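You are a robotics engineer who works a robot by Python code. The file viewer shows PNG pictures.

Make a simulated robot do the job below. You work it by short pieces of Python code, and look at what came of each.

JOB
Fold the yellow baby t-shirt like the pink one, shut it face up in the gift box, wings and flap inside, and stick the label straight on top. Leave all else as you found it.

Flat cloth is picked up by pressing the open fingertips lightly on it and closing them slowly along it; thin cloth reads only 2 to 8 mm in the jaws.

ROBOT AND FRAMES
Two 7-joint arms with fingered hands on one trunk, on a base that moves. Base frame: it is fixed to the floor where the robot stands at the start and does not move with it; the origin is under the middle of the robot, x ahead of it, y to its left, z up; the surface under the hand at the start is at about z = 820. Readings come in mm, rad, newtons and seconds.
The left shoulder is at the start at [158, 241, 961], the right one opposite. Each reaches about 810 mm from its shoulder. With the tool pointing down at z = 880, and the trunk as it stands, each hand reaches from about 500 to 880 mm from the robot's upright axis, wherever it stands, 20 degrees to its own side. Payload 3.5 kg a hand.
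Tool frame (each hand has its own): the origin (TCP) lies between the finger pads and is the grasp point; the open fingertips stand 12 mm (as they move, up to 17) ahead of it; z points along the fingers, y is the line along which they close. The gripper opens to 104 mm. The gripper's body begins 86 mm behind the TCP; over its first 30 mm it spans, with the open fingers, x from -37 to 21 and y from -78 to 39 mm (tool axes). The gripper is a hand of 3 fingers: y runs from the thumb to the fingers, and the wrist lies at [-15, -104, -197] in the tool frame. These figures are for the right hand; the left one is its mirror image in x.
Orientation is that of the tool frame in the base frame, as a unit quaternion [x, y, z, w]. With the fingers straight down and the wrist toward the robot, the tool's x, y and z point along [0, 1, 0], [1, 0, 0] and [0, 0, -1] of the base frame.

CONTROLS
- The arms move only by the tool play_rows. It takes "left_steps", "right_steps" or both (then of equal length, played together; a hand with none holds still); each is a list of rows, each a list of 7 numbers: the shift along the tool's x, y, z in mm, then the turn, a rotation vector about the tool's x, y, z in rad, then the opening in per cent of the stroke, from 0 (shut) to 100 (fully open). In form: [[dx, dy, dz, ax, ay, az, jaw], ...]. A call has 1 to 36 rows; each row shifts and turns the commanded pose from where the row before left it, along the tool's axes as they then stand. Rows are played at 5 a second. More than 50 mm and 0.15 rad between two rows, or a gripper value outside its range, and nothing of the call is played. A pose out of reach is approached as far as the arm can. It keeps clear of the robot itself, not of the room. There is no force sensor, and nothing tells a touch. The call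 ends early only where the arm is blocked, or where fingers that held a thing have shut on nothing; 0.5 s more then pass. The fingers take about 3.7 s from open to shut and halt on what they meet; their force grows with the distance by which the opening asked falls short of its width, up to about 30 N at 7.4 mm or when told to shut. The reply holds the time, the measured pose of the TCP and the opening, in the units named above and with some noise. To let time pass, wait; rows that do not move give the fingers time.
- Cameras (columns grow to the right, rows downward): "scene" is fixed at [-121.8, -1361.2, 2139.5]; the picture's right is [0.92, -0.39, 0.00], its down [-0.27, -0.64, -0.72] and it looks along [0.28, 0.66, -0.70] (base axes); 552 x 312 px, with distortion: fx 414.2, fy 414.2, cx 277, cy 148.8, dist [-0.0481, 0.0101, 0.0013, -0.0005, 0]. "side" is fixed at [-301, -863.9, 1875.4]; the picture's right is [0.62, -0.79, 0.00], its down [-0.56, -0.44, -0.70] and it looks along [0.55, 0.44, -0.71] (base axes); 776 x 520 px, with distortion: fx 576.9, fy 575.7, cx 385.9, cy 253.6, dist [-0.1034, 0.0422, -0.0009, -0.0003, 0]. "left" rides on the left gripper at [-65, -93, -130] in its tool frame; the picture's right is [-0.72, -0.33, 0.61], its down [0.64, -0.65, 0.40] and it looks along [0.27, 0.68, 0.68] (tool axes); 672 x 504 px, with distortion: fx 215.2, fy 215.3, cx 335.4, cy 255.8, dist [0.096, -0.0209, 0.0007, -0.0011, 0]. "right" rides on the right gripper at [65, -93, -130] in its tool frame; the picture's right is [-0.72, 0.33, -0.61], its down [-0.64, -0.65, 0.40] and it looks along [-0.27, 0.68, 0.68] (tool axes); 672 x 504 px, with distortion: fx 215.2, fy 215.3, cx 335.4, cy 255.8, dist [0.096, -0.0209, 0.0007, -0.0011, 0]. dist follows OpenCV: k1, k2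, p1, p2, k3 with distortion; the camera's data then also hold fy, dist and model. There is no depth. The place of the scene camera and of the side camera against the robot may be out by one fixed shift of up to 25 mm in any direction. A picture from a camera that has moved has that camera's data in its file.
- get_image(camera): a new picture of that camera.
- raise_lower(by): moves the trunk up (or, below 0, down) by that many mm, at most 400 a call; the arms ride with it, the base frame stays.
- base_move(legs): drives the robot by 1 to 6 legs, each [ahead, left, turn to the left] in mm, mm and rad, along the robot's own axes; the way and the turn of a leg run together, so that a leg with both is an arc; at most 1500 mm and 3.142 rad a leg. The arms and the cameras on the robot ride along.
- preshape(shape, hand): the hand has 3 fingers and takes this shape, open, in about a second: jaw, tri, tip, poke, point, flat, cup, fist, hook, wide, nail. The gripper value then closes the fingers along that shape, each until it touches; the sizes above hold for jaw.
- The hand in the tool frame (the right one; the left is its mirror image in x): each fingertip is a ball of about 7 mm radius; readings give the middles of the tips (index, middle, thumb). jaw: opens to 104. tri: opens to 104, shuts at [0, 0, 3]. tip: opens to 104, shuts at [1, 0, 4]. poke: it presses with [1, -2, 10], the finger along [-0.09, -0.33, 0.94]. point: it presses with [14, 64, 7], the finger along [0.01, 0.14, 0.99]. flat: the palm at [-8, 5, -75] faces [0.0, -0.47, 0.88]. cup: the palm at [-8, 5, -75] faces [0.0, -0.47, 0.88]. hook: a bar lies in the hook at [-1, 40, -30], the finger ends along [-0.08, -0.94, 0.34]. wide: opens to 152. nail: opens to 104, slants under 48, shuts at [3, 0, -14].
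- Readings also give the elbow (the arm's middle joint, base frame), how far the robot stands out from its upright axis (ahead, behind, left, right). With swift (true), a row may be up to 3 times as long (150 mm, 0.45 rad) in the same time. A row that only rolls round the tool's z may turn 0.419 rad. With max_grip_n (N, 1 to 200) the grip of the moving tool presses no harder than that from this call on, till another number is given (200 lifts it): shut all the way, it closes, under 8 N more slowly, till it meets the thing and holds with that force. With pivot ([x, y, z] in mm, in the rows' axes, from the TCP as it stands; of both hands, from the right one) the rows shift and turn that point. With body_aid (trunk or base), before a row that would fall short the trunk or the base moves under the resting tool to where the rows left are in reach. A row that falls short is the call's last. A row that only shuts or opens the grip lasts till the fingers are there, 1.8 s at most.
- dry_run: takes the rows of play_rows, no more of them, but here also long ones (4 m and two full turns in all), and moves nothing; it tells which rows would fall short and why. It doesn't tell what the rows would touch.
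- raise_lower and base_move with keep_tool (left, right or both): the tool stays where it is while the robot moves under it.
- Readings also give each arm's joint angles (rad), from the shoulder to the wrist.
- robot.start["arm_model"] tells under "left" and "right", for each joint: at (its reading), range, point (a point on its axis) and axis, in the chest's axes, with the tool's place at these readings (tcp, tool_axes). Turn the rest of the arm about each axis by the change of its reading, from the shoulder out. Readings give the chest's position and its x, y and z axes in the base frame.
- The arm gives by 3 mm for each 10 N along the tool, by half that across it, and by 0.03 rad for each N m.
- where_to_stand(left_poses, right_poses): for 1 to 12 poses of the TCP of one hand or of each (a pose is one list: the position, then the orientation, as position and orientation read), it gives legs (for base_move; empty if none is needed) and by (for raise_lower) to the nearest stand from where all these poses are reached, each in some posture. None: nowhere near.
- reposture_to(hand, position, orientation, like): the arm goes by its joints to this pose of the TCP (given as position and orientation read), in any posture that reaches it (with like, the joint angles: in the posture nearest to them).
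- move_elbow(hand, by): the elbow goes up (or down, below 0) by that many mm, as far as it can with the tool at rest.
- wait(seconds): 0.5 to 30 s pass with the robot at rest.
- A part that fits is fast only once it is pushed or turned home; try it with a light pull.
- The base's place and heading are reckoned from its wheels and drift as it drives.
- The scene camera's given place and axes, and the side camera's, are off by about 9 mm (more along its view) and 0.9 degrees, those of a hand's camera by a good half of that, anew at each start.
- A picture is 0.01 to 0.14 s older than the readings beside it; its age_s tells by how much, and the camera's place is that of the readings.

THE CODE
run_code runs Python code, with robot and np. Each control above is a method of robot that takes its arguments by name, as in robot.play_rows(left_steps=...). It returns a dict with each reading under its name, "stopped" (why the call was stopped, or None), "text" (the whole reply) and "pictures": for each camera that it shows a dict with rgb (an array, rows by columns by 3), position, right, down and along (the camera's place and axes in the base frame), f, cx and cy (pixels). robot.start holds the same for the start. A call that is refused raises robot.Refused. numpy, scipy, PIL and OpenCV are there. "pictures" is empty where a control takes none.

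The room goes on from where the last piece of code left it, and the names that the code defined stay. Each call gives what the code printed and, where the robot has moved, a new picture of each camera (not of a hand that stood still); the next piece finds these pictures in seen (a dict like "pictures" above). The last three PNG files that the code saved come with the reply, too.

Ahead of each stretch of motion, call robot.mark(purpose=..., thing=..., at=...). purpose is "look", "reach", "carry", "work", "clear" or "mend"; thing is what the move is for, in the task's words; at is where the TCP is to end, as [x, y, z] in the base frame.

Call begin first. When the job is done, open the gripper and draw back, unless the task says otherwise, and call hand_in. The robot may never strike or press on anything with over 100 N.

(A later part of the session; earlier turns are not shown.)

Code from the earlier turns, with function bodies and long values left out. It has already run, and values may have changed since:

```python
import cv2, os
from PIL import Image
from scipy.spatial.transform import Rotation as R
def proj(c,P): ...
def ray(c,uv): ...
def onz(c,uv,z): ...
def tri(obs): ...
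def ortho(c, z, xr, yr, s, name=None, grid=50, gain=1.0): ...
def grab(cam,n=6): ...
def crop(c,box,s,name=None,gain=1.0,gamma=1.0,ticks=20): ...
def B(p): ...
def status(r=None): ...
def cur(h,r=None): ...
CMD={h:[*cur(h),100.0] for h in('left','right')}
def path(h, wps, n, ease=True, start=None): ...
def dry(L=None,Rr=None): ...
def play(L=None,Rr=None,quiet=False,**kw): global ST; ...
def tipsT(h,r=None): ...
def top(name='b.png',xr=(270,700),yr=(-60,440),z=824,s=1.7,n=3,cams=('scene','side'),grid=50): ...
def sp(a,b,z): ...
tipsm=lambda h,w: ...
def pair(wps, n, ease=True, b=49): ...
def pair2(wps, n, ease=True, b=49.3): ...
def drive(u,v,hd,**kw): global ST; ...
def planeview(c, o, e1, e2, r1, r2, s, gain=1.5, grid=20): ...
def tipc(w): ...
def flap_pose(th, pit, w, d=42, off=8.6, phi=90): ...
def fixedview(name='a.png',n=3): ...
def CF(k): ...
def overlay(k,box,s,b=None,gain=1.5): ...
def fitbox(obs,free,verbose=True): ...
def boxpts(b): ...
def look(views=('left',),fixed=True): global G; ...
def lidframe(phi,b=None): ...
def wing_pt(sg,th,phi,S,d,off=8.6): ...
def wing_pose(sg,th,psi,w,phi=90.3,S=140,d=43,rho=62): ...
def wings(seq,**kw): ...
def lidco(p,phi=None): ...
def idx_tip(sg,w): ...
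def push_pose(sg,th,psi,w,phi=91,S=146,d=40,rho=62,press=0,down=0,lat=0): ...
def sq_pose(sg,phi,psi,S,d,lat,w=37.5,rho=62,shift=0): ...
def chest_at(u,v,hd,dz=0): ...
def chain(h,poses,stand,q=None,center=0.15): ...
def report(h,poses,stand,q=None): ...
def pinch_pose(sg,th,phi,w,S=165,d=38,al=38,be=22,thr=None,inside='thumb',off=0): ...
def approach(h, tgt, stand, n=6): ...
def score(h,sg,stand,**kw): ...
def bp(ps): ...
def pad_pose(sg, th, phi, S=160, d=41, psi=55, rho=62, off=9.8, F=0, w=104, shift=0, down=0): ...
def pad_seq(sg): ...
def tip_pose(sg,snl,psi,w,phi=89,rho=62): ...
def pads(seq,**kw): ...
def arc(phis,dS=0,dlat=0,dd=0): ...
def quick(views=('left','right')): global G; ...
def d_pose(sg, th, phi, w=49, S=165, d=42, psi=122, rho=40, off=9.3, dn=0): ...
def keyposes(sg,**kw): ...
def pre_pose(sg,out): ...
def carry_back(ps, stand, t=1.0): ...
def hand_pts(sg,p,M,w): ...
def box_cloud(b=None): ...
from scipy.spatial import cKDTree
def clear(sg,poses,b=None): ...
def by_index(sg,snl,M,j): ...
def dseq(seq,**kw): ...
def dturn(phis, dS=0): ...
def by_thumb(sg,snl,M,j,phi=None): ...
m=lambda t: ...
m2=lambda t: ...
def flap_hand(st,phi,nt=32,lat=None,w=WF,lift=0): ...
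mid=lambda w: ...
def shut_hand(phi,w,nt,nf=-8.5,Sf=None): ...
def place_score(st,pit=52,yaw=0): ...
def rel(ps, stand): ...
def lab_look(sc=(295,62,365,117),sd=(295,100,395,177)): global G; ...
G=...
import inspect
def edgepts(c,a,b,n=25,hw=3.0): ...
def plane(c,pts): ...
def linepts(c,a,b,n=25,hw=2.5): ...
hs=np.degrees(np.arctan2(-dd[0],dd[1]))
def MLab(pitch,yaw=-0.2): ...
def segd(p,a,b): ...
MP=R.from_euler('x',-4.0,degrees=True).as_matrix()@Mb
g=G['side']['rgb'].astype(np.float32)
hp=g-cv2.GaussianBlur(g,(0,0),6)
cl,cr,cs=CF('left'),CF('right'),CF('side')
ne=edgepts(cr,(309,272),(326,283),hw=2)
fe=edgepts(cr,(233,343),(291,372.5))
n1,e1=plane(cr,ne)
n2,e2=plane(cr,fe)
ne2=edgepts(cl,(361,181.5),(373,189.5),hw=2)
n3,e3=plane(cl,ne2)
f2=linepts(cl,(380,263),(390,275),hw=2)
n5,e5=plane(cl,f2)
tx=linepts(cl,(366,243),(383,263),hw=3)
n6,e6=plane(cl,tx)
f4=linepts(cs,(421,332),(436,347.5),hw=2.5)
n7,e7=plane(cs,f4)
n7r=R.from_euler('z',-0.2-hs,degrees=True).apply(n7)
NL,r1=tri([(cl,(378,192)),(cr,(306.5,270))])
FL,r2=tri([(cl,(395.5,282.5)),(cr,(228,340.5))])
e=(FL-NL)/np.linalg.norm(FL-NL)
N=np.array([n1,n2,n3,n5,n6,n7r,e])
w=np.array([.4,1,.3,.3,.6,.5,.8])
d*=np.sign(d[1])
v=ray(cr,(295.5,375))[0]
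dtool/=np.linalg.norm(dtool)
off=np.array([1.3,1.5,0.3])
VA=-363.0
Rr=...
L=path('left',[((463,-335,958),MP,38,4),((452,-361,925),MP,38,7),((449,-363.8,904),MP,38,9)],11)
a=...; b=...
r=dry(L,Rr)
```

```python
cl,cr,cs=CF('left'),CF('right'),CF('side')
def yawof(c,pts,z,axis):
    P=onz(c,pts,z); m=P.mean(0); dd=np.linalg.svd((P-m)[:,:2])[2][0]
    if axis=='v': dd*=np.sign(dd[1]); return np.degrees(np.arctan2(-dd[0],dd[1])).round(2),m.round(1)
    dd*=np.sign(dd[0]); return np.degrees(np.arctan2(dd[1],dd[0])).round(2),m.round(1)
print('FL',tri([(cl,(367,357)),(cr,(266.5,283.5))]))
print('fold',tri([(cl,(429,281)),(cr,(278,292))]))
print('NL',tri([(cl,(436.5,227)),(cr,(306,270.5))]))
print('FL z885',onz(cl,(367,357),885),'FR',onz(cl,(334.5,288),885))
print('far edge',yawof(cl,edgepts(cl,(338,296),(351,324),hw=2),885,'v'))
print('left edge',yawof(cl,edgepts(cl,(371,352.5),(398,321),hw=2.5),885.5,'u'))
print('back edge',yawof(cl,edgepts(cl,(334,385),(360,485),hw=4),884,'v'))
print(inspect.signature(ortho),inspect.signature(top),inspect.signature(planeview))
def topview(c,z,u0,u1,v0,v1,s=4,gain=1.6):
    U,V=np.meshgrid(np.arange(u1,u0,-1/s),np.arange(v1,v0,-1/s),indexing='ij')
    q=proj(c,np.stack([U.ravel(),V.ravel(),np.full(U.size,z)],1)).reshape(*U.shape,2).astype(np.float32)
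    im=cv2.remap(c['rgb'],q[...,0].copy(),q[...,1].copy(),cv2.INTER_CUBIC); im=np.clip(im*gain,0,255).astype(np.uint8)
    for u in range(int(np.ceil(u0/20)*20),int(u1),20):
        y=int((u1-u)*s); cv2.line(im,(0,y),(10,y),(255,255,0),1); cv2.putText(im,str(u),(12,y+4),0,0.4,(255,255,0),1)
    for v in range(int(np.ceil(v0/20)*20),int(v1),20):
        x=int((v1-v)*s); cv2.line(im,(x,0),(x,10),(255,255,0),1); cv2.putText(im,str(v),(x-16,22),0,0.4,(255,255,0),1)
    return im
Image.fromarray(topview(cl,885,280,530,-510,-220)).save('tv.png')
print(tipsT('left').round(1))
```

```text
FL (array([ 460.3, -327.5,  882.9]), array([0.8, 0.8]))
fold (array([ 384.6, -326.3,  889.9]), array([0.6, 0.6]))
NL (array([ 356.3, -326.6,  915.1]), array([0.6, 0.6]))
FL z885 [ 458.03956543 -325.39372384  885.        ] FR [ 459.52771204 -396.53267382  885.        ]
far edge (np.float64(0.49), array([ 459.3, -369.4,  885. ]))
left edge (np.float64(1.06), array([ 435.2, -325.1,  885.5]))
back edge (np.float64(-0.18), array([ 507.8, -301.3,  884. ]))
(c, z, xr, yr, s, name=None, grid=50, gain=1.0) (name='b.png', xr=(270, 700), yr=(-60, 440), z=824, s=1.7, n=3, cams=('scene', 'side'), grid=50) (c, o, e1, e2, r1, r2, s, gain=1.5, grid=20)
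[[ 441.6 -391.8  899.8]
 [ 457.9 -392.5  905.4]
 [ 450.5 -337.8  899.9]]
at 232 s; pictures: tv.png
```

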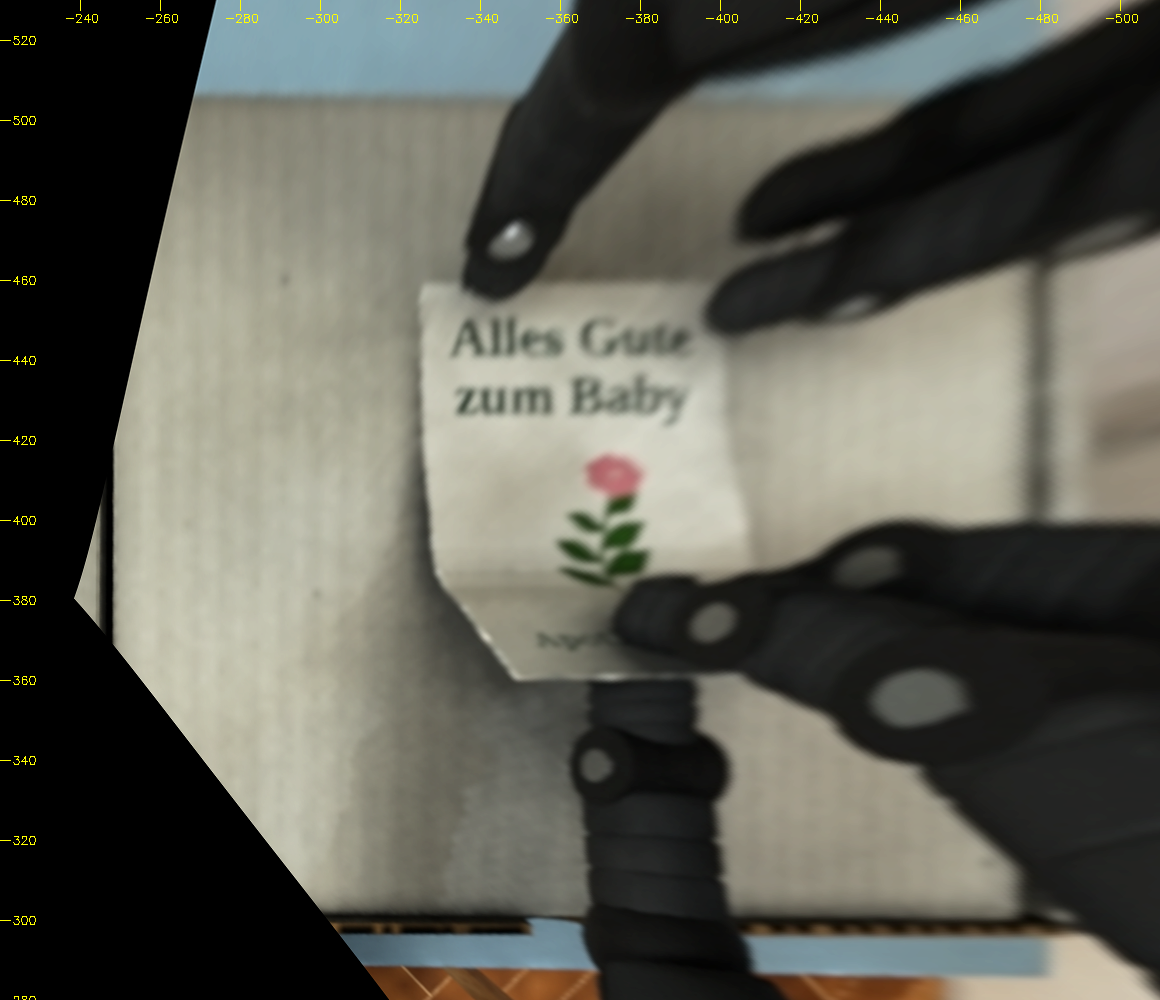

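```python
robot.mark(purpose='work',thing='label',at=B(np.array([443,-365,891.])).round().tolist())
L=path('left',[((444.5,-363.8,897),MP,38,1),((444,-363.8,891),MP,38,2.5)],4)
play(L,None)
for k in ('left','right'): G[k]=grab(k,8)
crop(G['left'],(280,140,520,400),4,'l.png',gain=1.7)
crop(G['right'],(200,220,440,420),5,'r.png',gain=1.6);
```

```text
left err [-1.  -2.   7.1] [ 0.1 -0.4  0. ]
t 233.1 stopped None base [-54.  -42.6] -25.2 chest [ -23.  -55. 1256.]
  left [ 443.  -365.8  898.1] y [-0.06 -1.    0.05] z [ 0.32 -0.06 -0.95] w 40.1 tips [[-6.3, 26.8, 4.0], [10.9, 26.7, 3.8], [1.3, -28.3, 3.0]] q [ 1.32  0.04 -1.6   1.03  1.03 -0.63 -0.11] elb [ 348.   16. 1151.]
  right [ 359.5 -362.4  910.3] y [ 0.55 -0.09  0.83] z [ 0.83 -0.01 -0.56] w 6.5 tips [[4.8, 5.8, 2.7], [-11.1, 8.4, 1.9], [-0.4, -3.9, 1.3]] q [ 0.73  0.77 -1.53  1.76 -1.26 -0.9   2.24] elb [ -60. -514. 1065.]
at 233 s; pictures: scene, left, side, l.png, r.png
```

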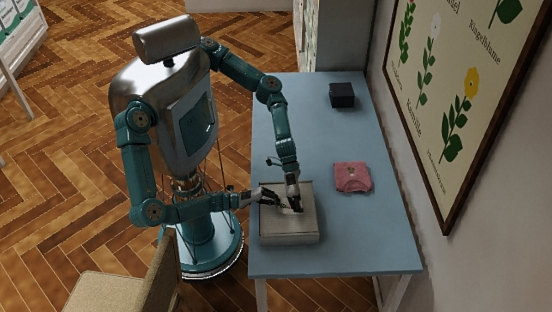

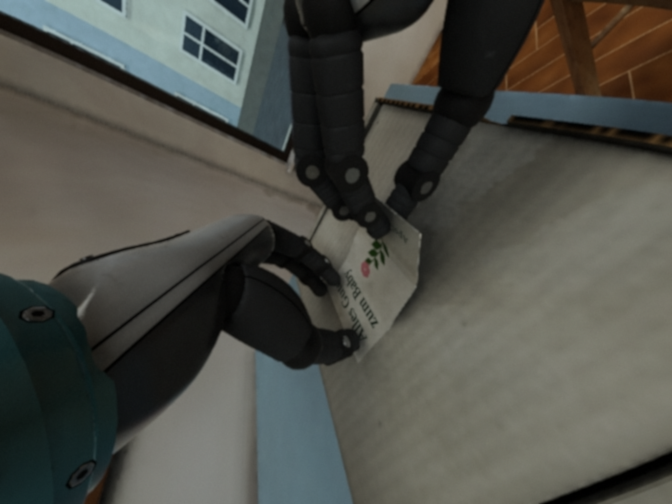

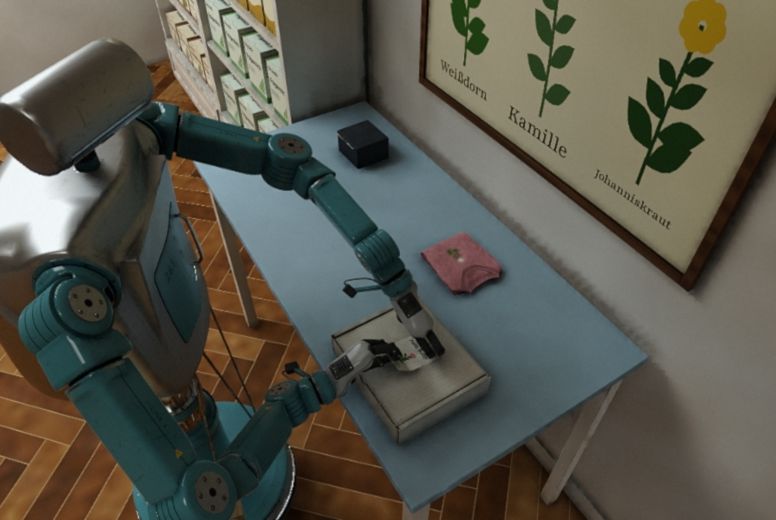

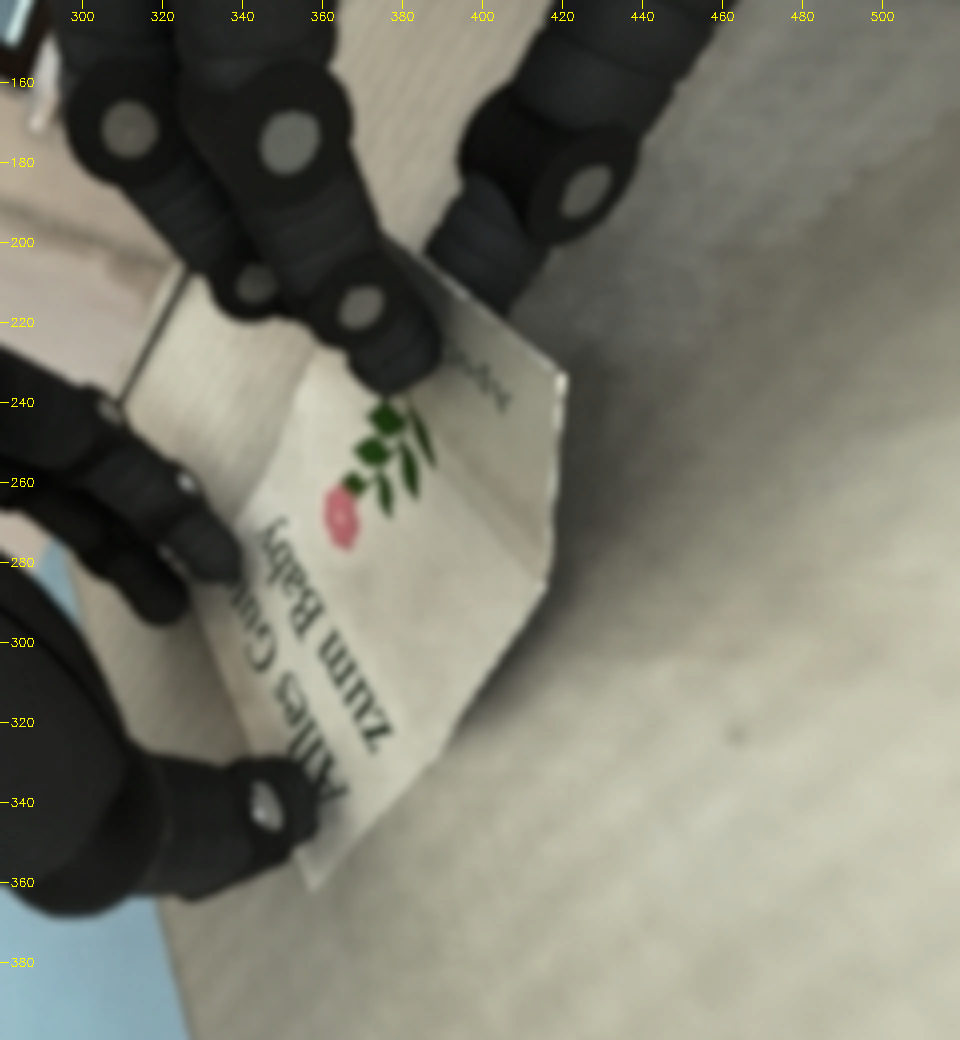

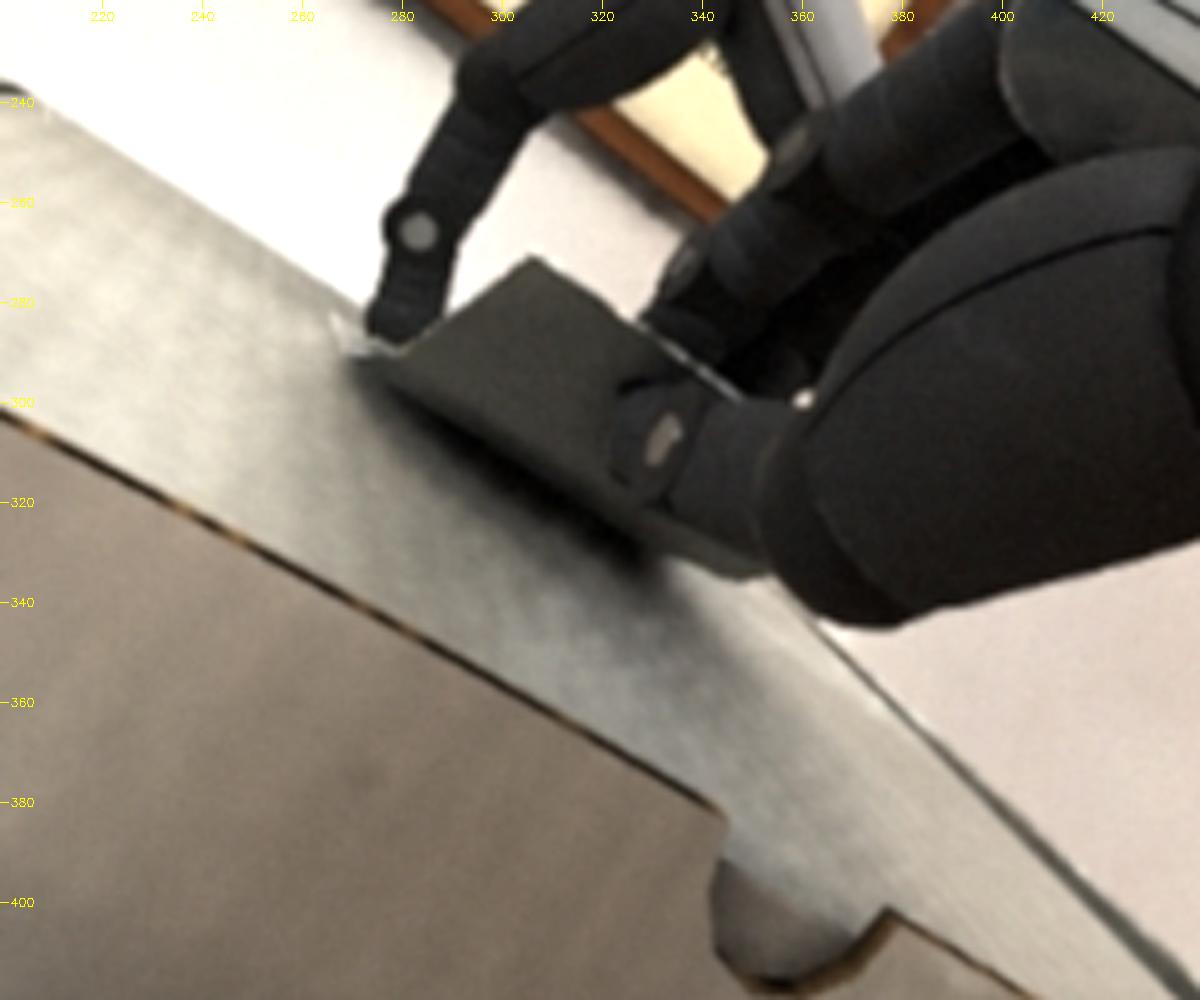

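```python
robot.mark(purpose='clear',thing='label',at=B(np.array([270,-362,935.])).round().tolist())
p=CMD['right'][0].copy(); M=CMD['right'][1]
Rr=path('right',[(p+[0,0,3],M,17)],3,ease=False)
Rr+=path('right',[(p+[-14,0,3],M,20,2),(p+[-45,0,9],M,28,4),(p+[-88,0,26],M,40,7)],7,start=list(Rr[-1]))
L=path('left',[((444,-363.8,894.5),MP,38)],2,ease=False); L+=[L[-1]]*(len(Rr)-2)
print(clear(-1,Rr))
r=dry(L,Rr)
if 'every row is in reach' in r['text']:
    play(L,Rr)
    for k in ('left','right','side'): G[k]=grab(k,8)
    crop(G['left'],(280,140,520,400),4,'l.png',gain=1.7)
    crop(G['right'],(180,220,420,420),5,'r.png',gain=1.6)
    Image.fromarray(topview(CF('left'),885,280,530,-510,-220)).save('tv.png')
```

```text
[19. 18. 16. 16. 15. 15. 17. 20. 33. 43.]
left_steps 10 max step 1.8 0.0
right_steps 10 max step 21.3 0.0
every row is in reach
left fingertips at the last pose, as now bent (base frame): [[269.0, -522.0, 890.0], [284.0, -528.0, 895.0], [298.0, -475.0, 891.0]]
right fingertips at the last pose, as now bent (base frame): [[132.0, -434.0, 939.0], [126.0, -449.0, 941.0], [124.0, -435.0, 932.0]]
left err [-2.  -2.7  3.7] [ 0.1 -0.3  0. ]
right err [-0.4 -0.1  0.1] [ 0.1 -0.2 -0. ]
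t 236.5 stopped None base [-54.  -42.6] -25.2 chest [ -23.  -56. 1256.]
  left [ 442.  -366.5  898.2] y [-0.06 -1.    0.05] z [ 0.31 -0.06 -0.95] w 42.0 tips [[-6.3, 26.8, 4.0], [10.9, 26.7, 3.8], [0.8, -29.2, 3.3]] q [ 1.32  0.04 -1.6   1.04  1.03 -0.64 -0.11] elb [ 348.   15. 1151.]
  right [ 272.4 -361.6  935.9] y [ 0.55 -0.09  0.83] z [ 0.83 -0.01 -0.56] w 41.0 tips [[6.5, 28.1, 3.3], [-11.5, 28.0, 3.8], [0.3, -29.1, 2.7]] q [ 0.64  1.   -1.57  2.07 -1.33 -1.01  2.18] elb [-123. -538. 1094.]
at 236 s; pictures: scene, right, side, l.png, r.png, tv.png
```

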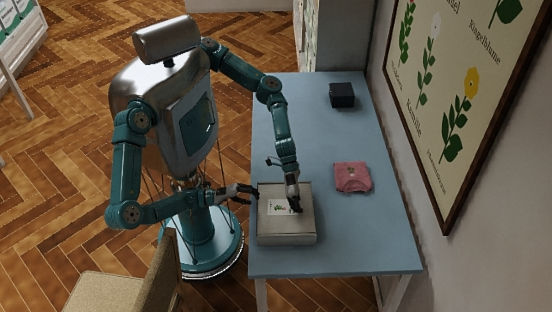

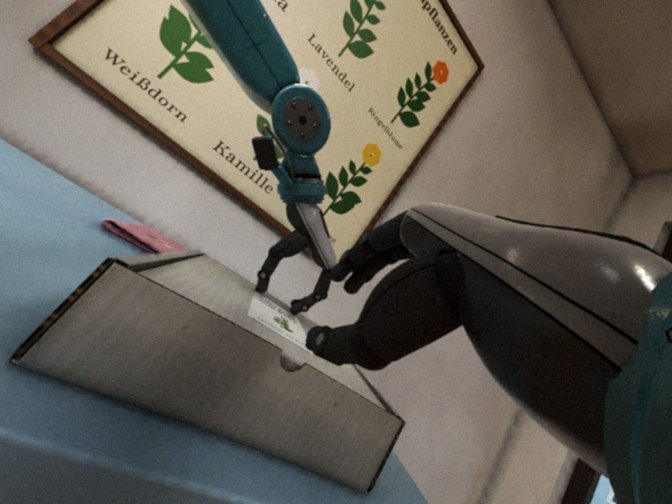

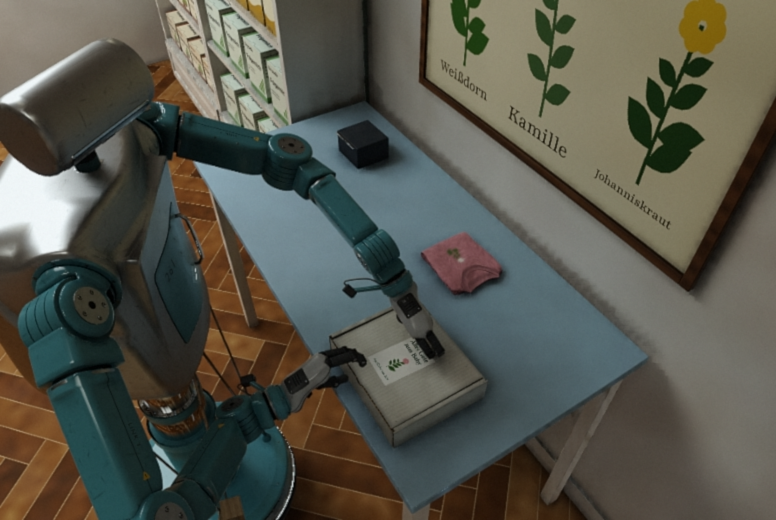

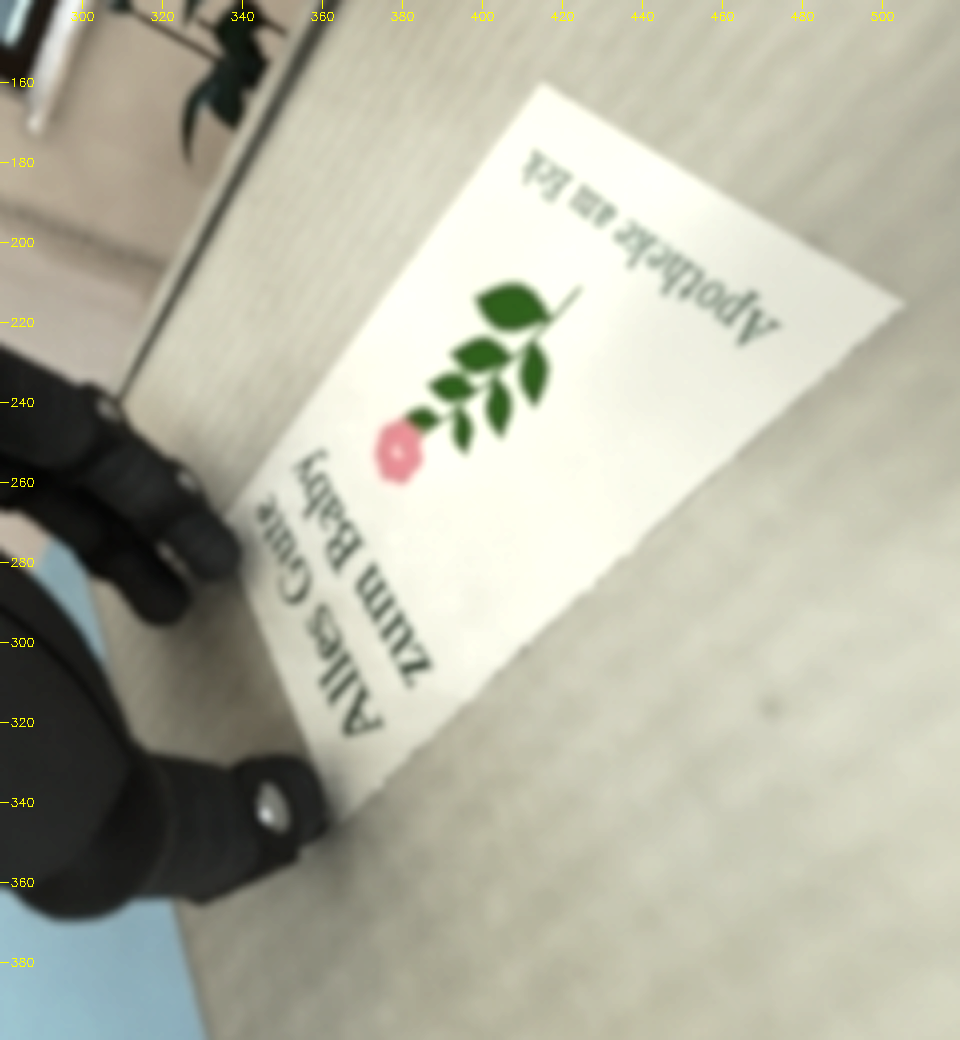

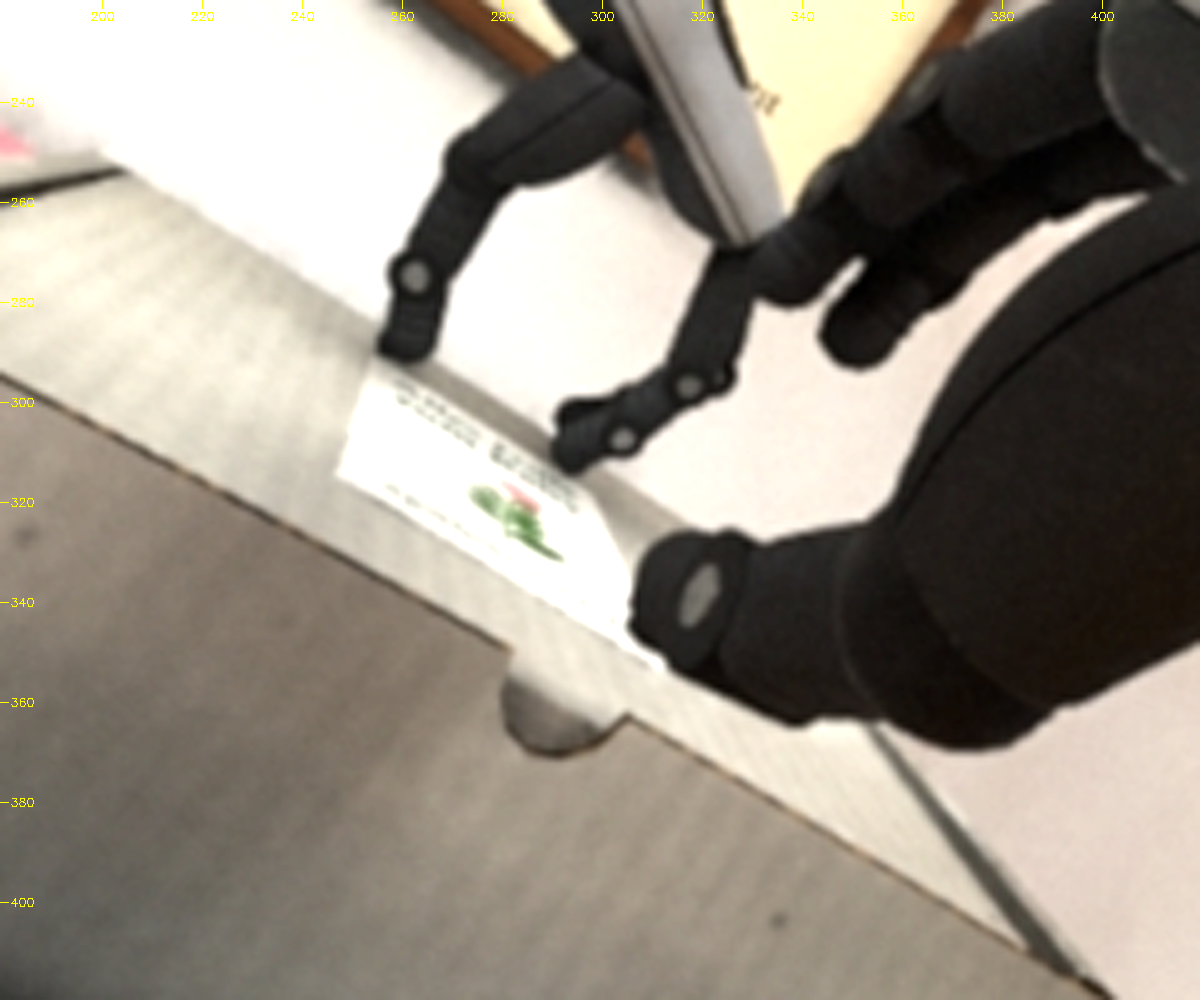

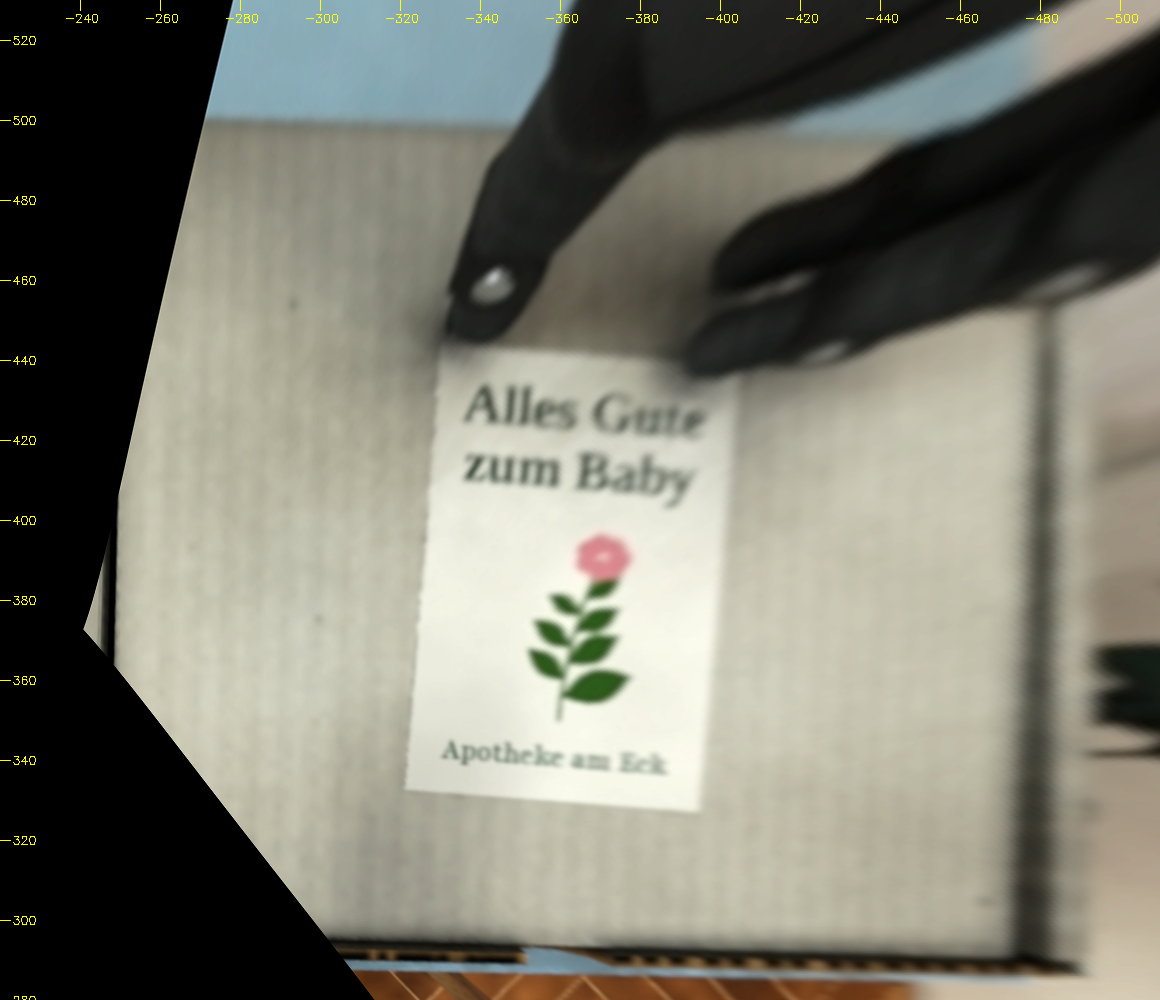

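```python
for k in ('left','right','side','scene'): G[k]=grab(k,16)
cl,cr,cs=CF('left'),CF('right'),CF('side')
Z=884.5
def P2(c,u,v,z=Z): return proj(c,[u,v,z])[0]
res={}
res['lab left']=yawof(cl,edgepts(cl,P2(cl,435,-329.8),P2(cl,337,-321.6),hw=3.5),Z,'u')
res['lab right']=yawof(cl,edgepts(cl,P2(cl,415,-403),P2(cl,332,-395.5),hw=3),Z,'u')
res['lab near']=yawof(cl,edgepts(cl,P2(cl,332.5,-326),P2(cl,327.5,-391),hw=3.5),Z,'v')
res['lab far']=yawof(cl,edgepts(cl,P2(cl,443,-350),P2(cl,441,-382),hw=3),Z,'v')
res['box back']=yawof(cl,edgepts(cl,P2(cl,500,-275),P2(cl,498,-352),hw=4),Z,'v')
res['box front']=yawof(cl,edgepts(cl,P2(cl,293.5,-380),P2(cl,291,-465),hw=3),Z,'v')
res['box right']=yawof(cl,linepts(cl,P2(cl,445,-482.5),P2(cl,300,-477),hw=4),Z,'u')
for k,v in res.items(): print(k,v)
print('NL',tri([(cl,(506,215.5)),(cr,(246.5,314))]))
Image.fromarray(topview(cl,Z,275,525,-510,-220,gain=1.3)).save('tv.png')
Image.fromarray(topview(cs,Z,275,535,-510,-220,gain=1.3)).save('tv2.png')
crop(G['right'],(230,270,340,365),10,'r.png',gain=1.0,ticks=10);
```

```text
lab left (np.float64(-4.63), array([ 379.5, -325.3,  884.5]))
lab right (np.float64(-5.3), array([ 370. , -399.2,  884.5]))
lab near (np.float64(-4.32), array([ 330.2, -354.5,  884.5]))
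lab far (np.float64(-4.45), array([ 442. , -365.3,  884.5]))
box back (np.float64(-1.06), array([ 500.6, -309. ,  884.5]))
box front (np.float64(-1.72), array([ 292.1, -417.2,  884.5]))
box right (np.float64(-1.86), array([ 364.9, -480.1,  884.5]))
NL (array([ 332.5, -322.8,  881.6]), array([0.1, 0.1]))
at 236 s; pictures: tv.png, tv2.png, r.png
```

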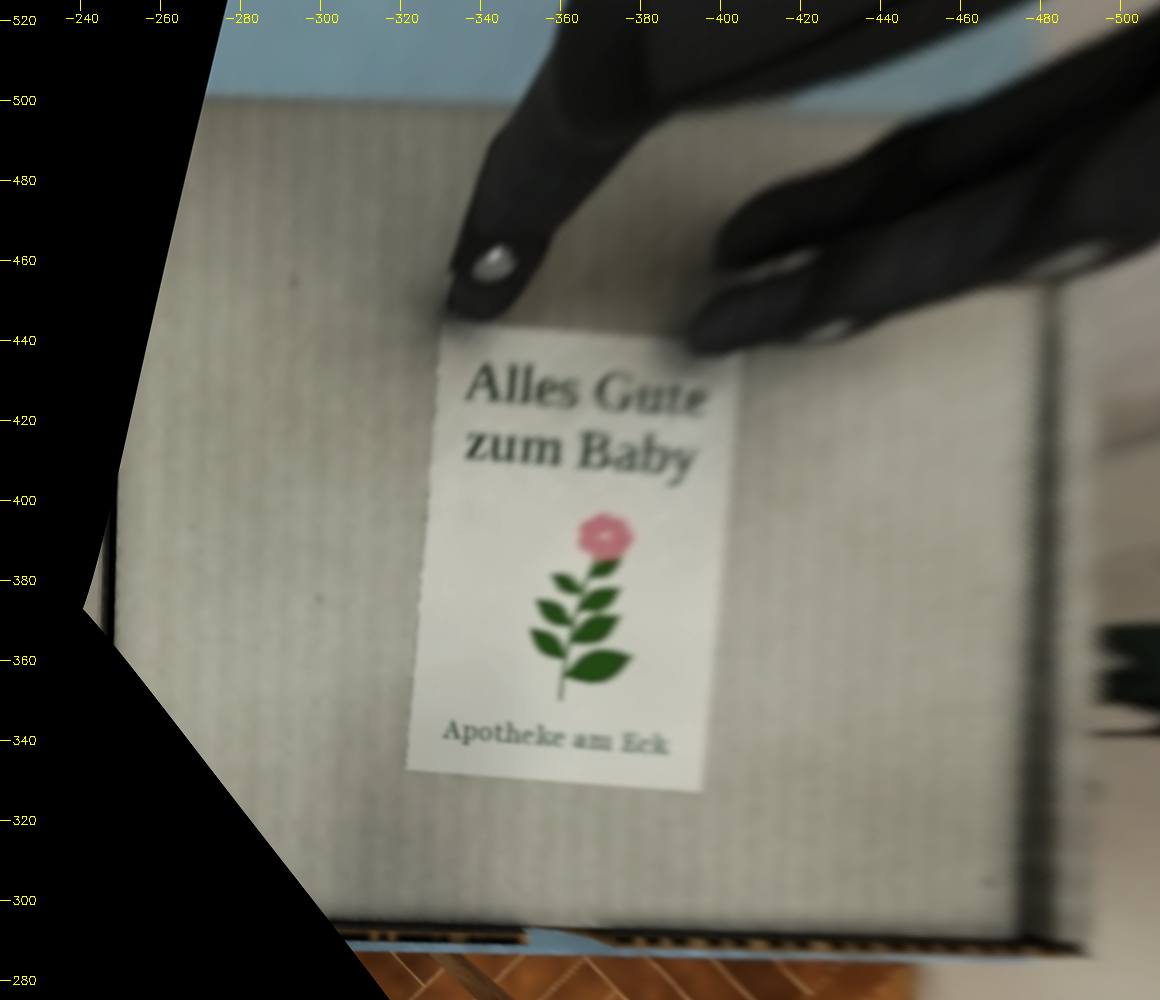

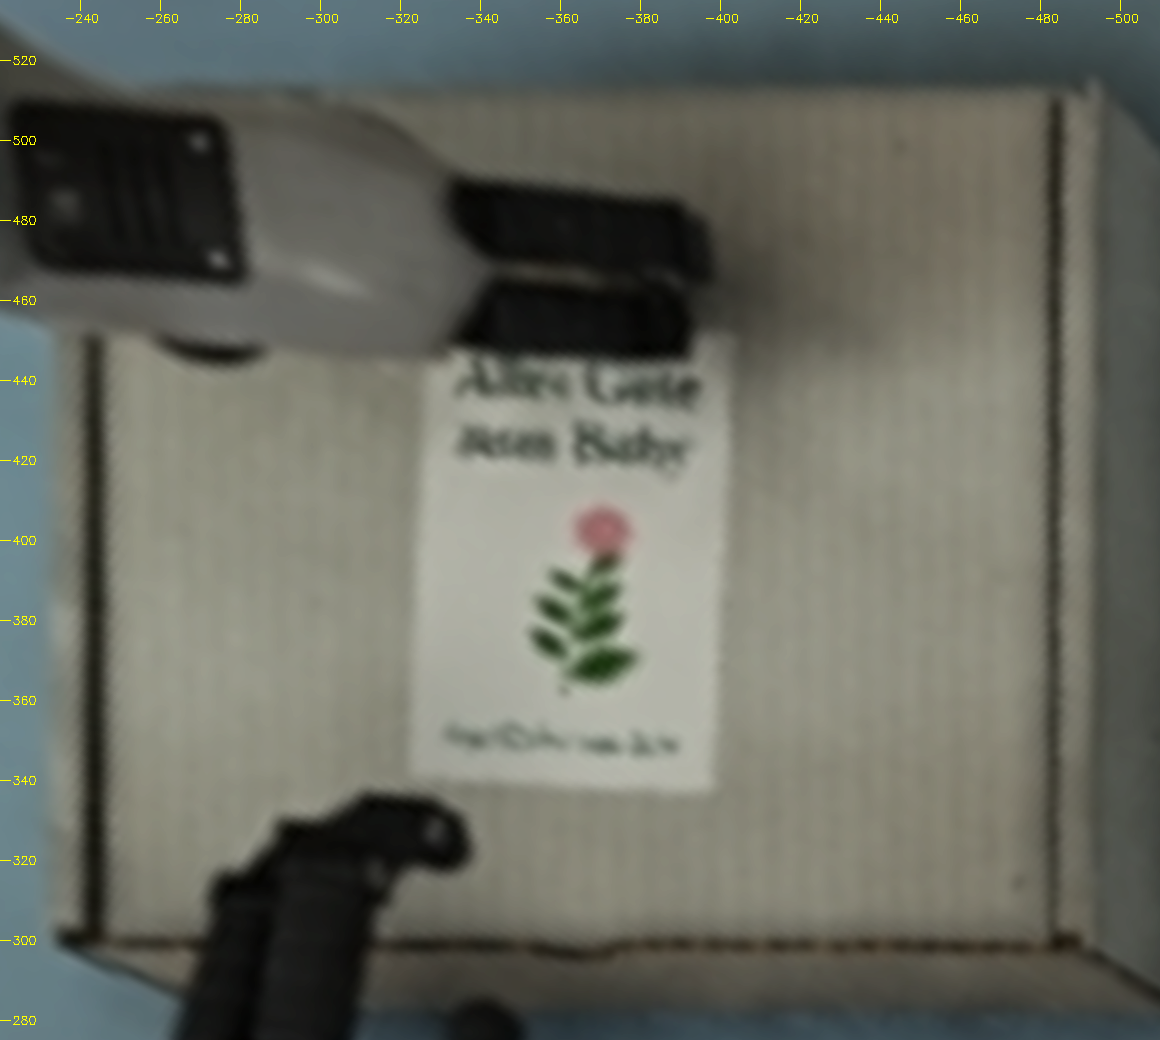

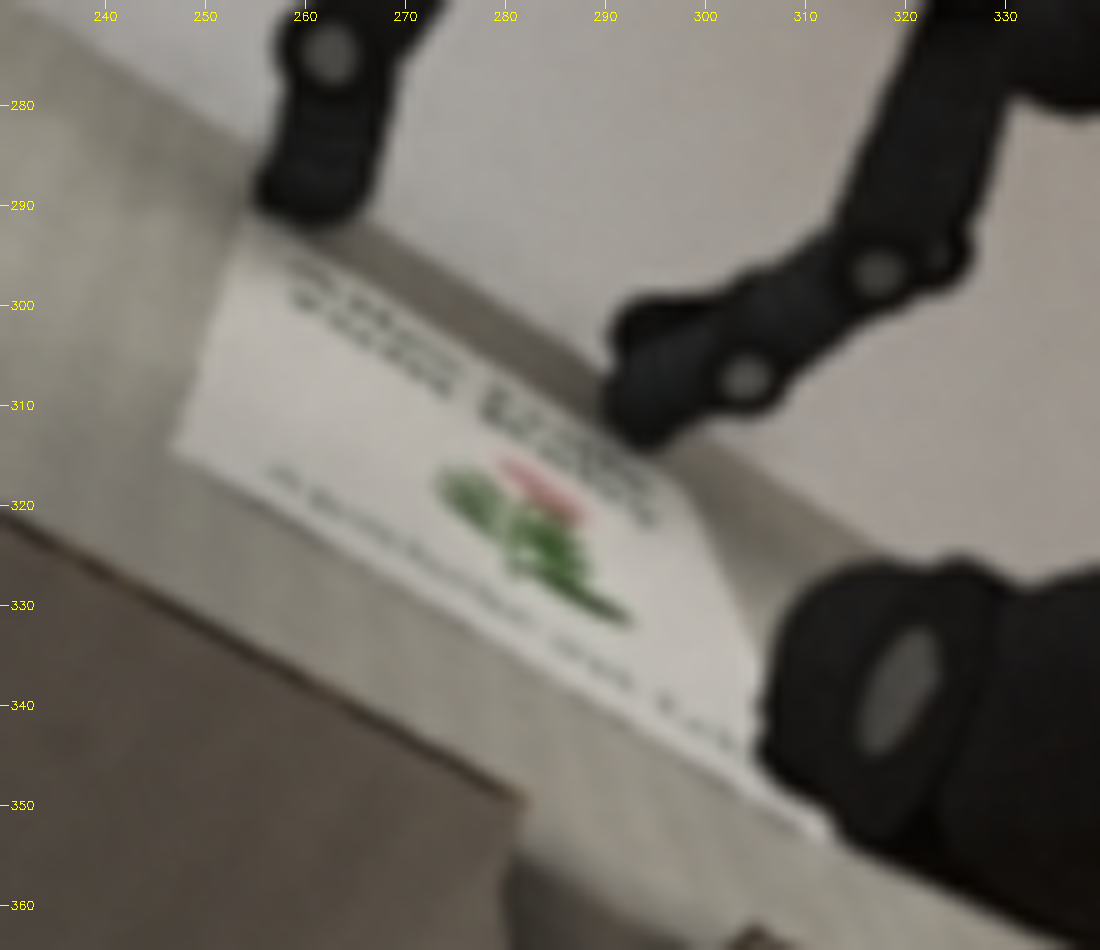

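```python
S0=robot.start['pictures']
print(S0.keys())
a=crop(S0['side'],(280,220,560,480),3,gain=1.4); b=crop(G['side'],(280,220,560,480),3,gain=1.4)
Image.fromarray(np.hstack([a,b])).save('cmp1.png')
a=crop(S0['scene'],(230,130,400,280),5,gain=1.4); b=crop(G['scene'],(230,130,400,280),5,gain=1.4)
Image.fromarray(np.hstack([a,b])).save('cmp2.png')
```

```text
dict_keys(['scene', 'right', 'left', 'side'])
at 236 s; pictures: cmp1.png, cmp2.png
```

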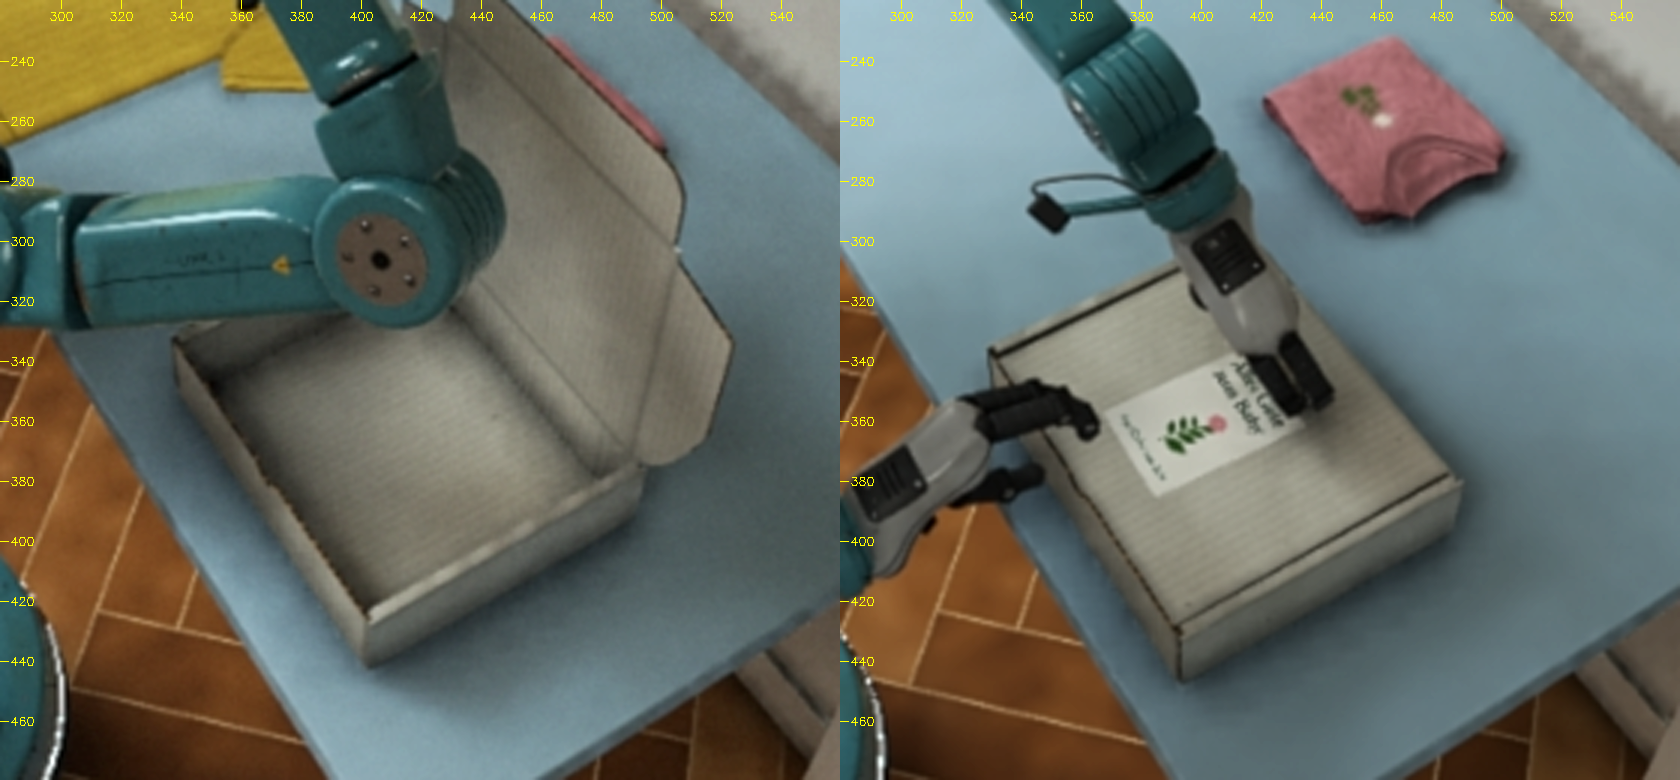

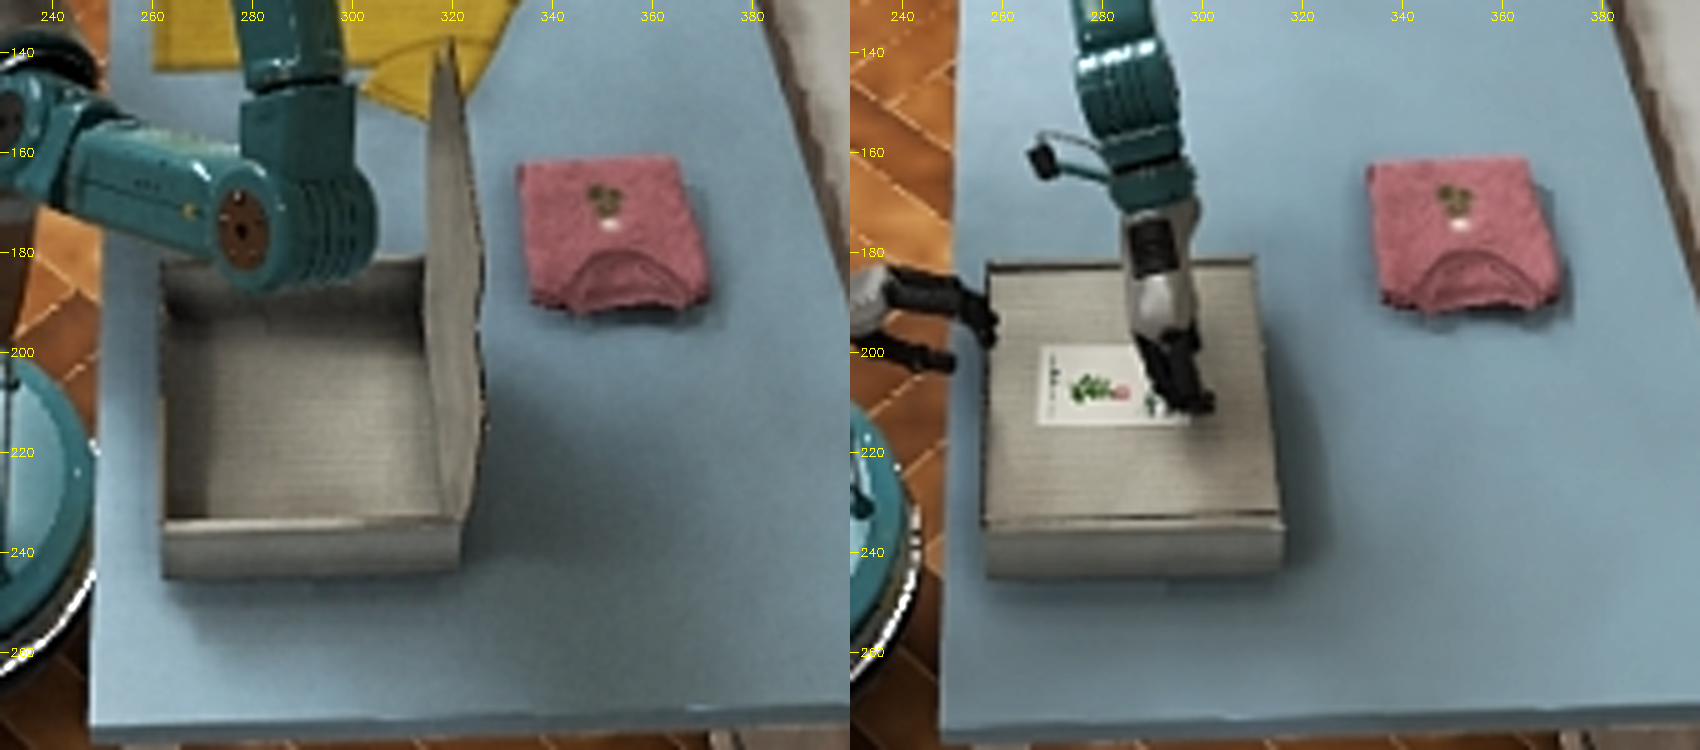

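```python
robot.mark(purpose='mend',thing='label',at=B(np.array([433,-366,898.])).round().tolist())
Rz=lambda a:R.from_euler('z',a,degrees=True).as_matrix()
L=path('left',[((443,-364,903),MP,38,1),((433,-365.5,906),MP,38,2),((425.5,-366.2,902),MP,38,3),((425,-366.2,895.6),MP,38,4.5)],5,ease=False)
L+=[L[-1]]
L+=path('left',[((435,-364.5,895.6),Rz(3.2)@MP,38)],5,start=list(L[-1]))
r=dry(L,None)
if 'every row is in reach' in r['text']:
    play(L,None)
    for k in ('left','side'): G[k]=grab(k,12)
    Image.fromarray(topview(CF('left'),Z,275,525,-510,-220,gain=1.3)).save('tv.png')
    Image.fromarray(topview(CF('side'),Z,275,535,-510,-220,gain=1.3)).save('tv2.png')
```

```text
left_steps 11 max step 8.8 0.014
every row is in reach
left fingertips at the last pose, as now bent (base frame): [[261.0, -520.0, 891.0], [277.0, -526.0, 896.0], [288.0, -470.0, 891.0]]
left err [-2.9 -2.6  3.2] [ 0.3 -0.1  0. ]
t 239.2 stopped None base [-54.  -42.6] -25.2 chest [ -23.  -56. 1256.]
  left [ 432.1 -367.1  898.8] y [-0.   -1.    0.04] z [ 0.31 -0.04 -0.95] w 40.3 tips [[-6.3, 26.8, 4.0], [10.9, 26.7, 3.8], [-0.8, -26.5, 3.4]] q [ 1.3   0.04 -1.59  1.09  0.91 -0.69  0.05] elb [ 347.   16. 1148.]
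  right [ 272.5 -361.7  935.5] y [ 0.55 -0.09  0.83] z [ 0.83 -0.01 -0.56] w 41.0 tips [[6.5, 28.1, 3.3], [-11.5, 28.0, 3.8], [0.3, -29.1, 2.7]] q [ 0.64  1.   -1.57  2.07 -1.33 -1.01  2.18] elb [-123. -538. 1094.]
at 239 s; pictures: scene, left, side, tv.png, tv2.png
```

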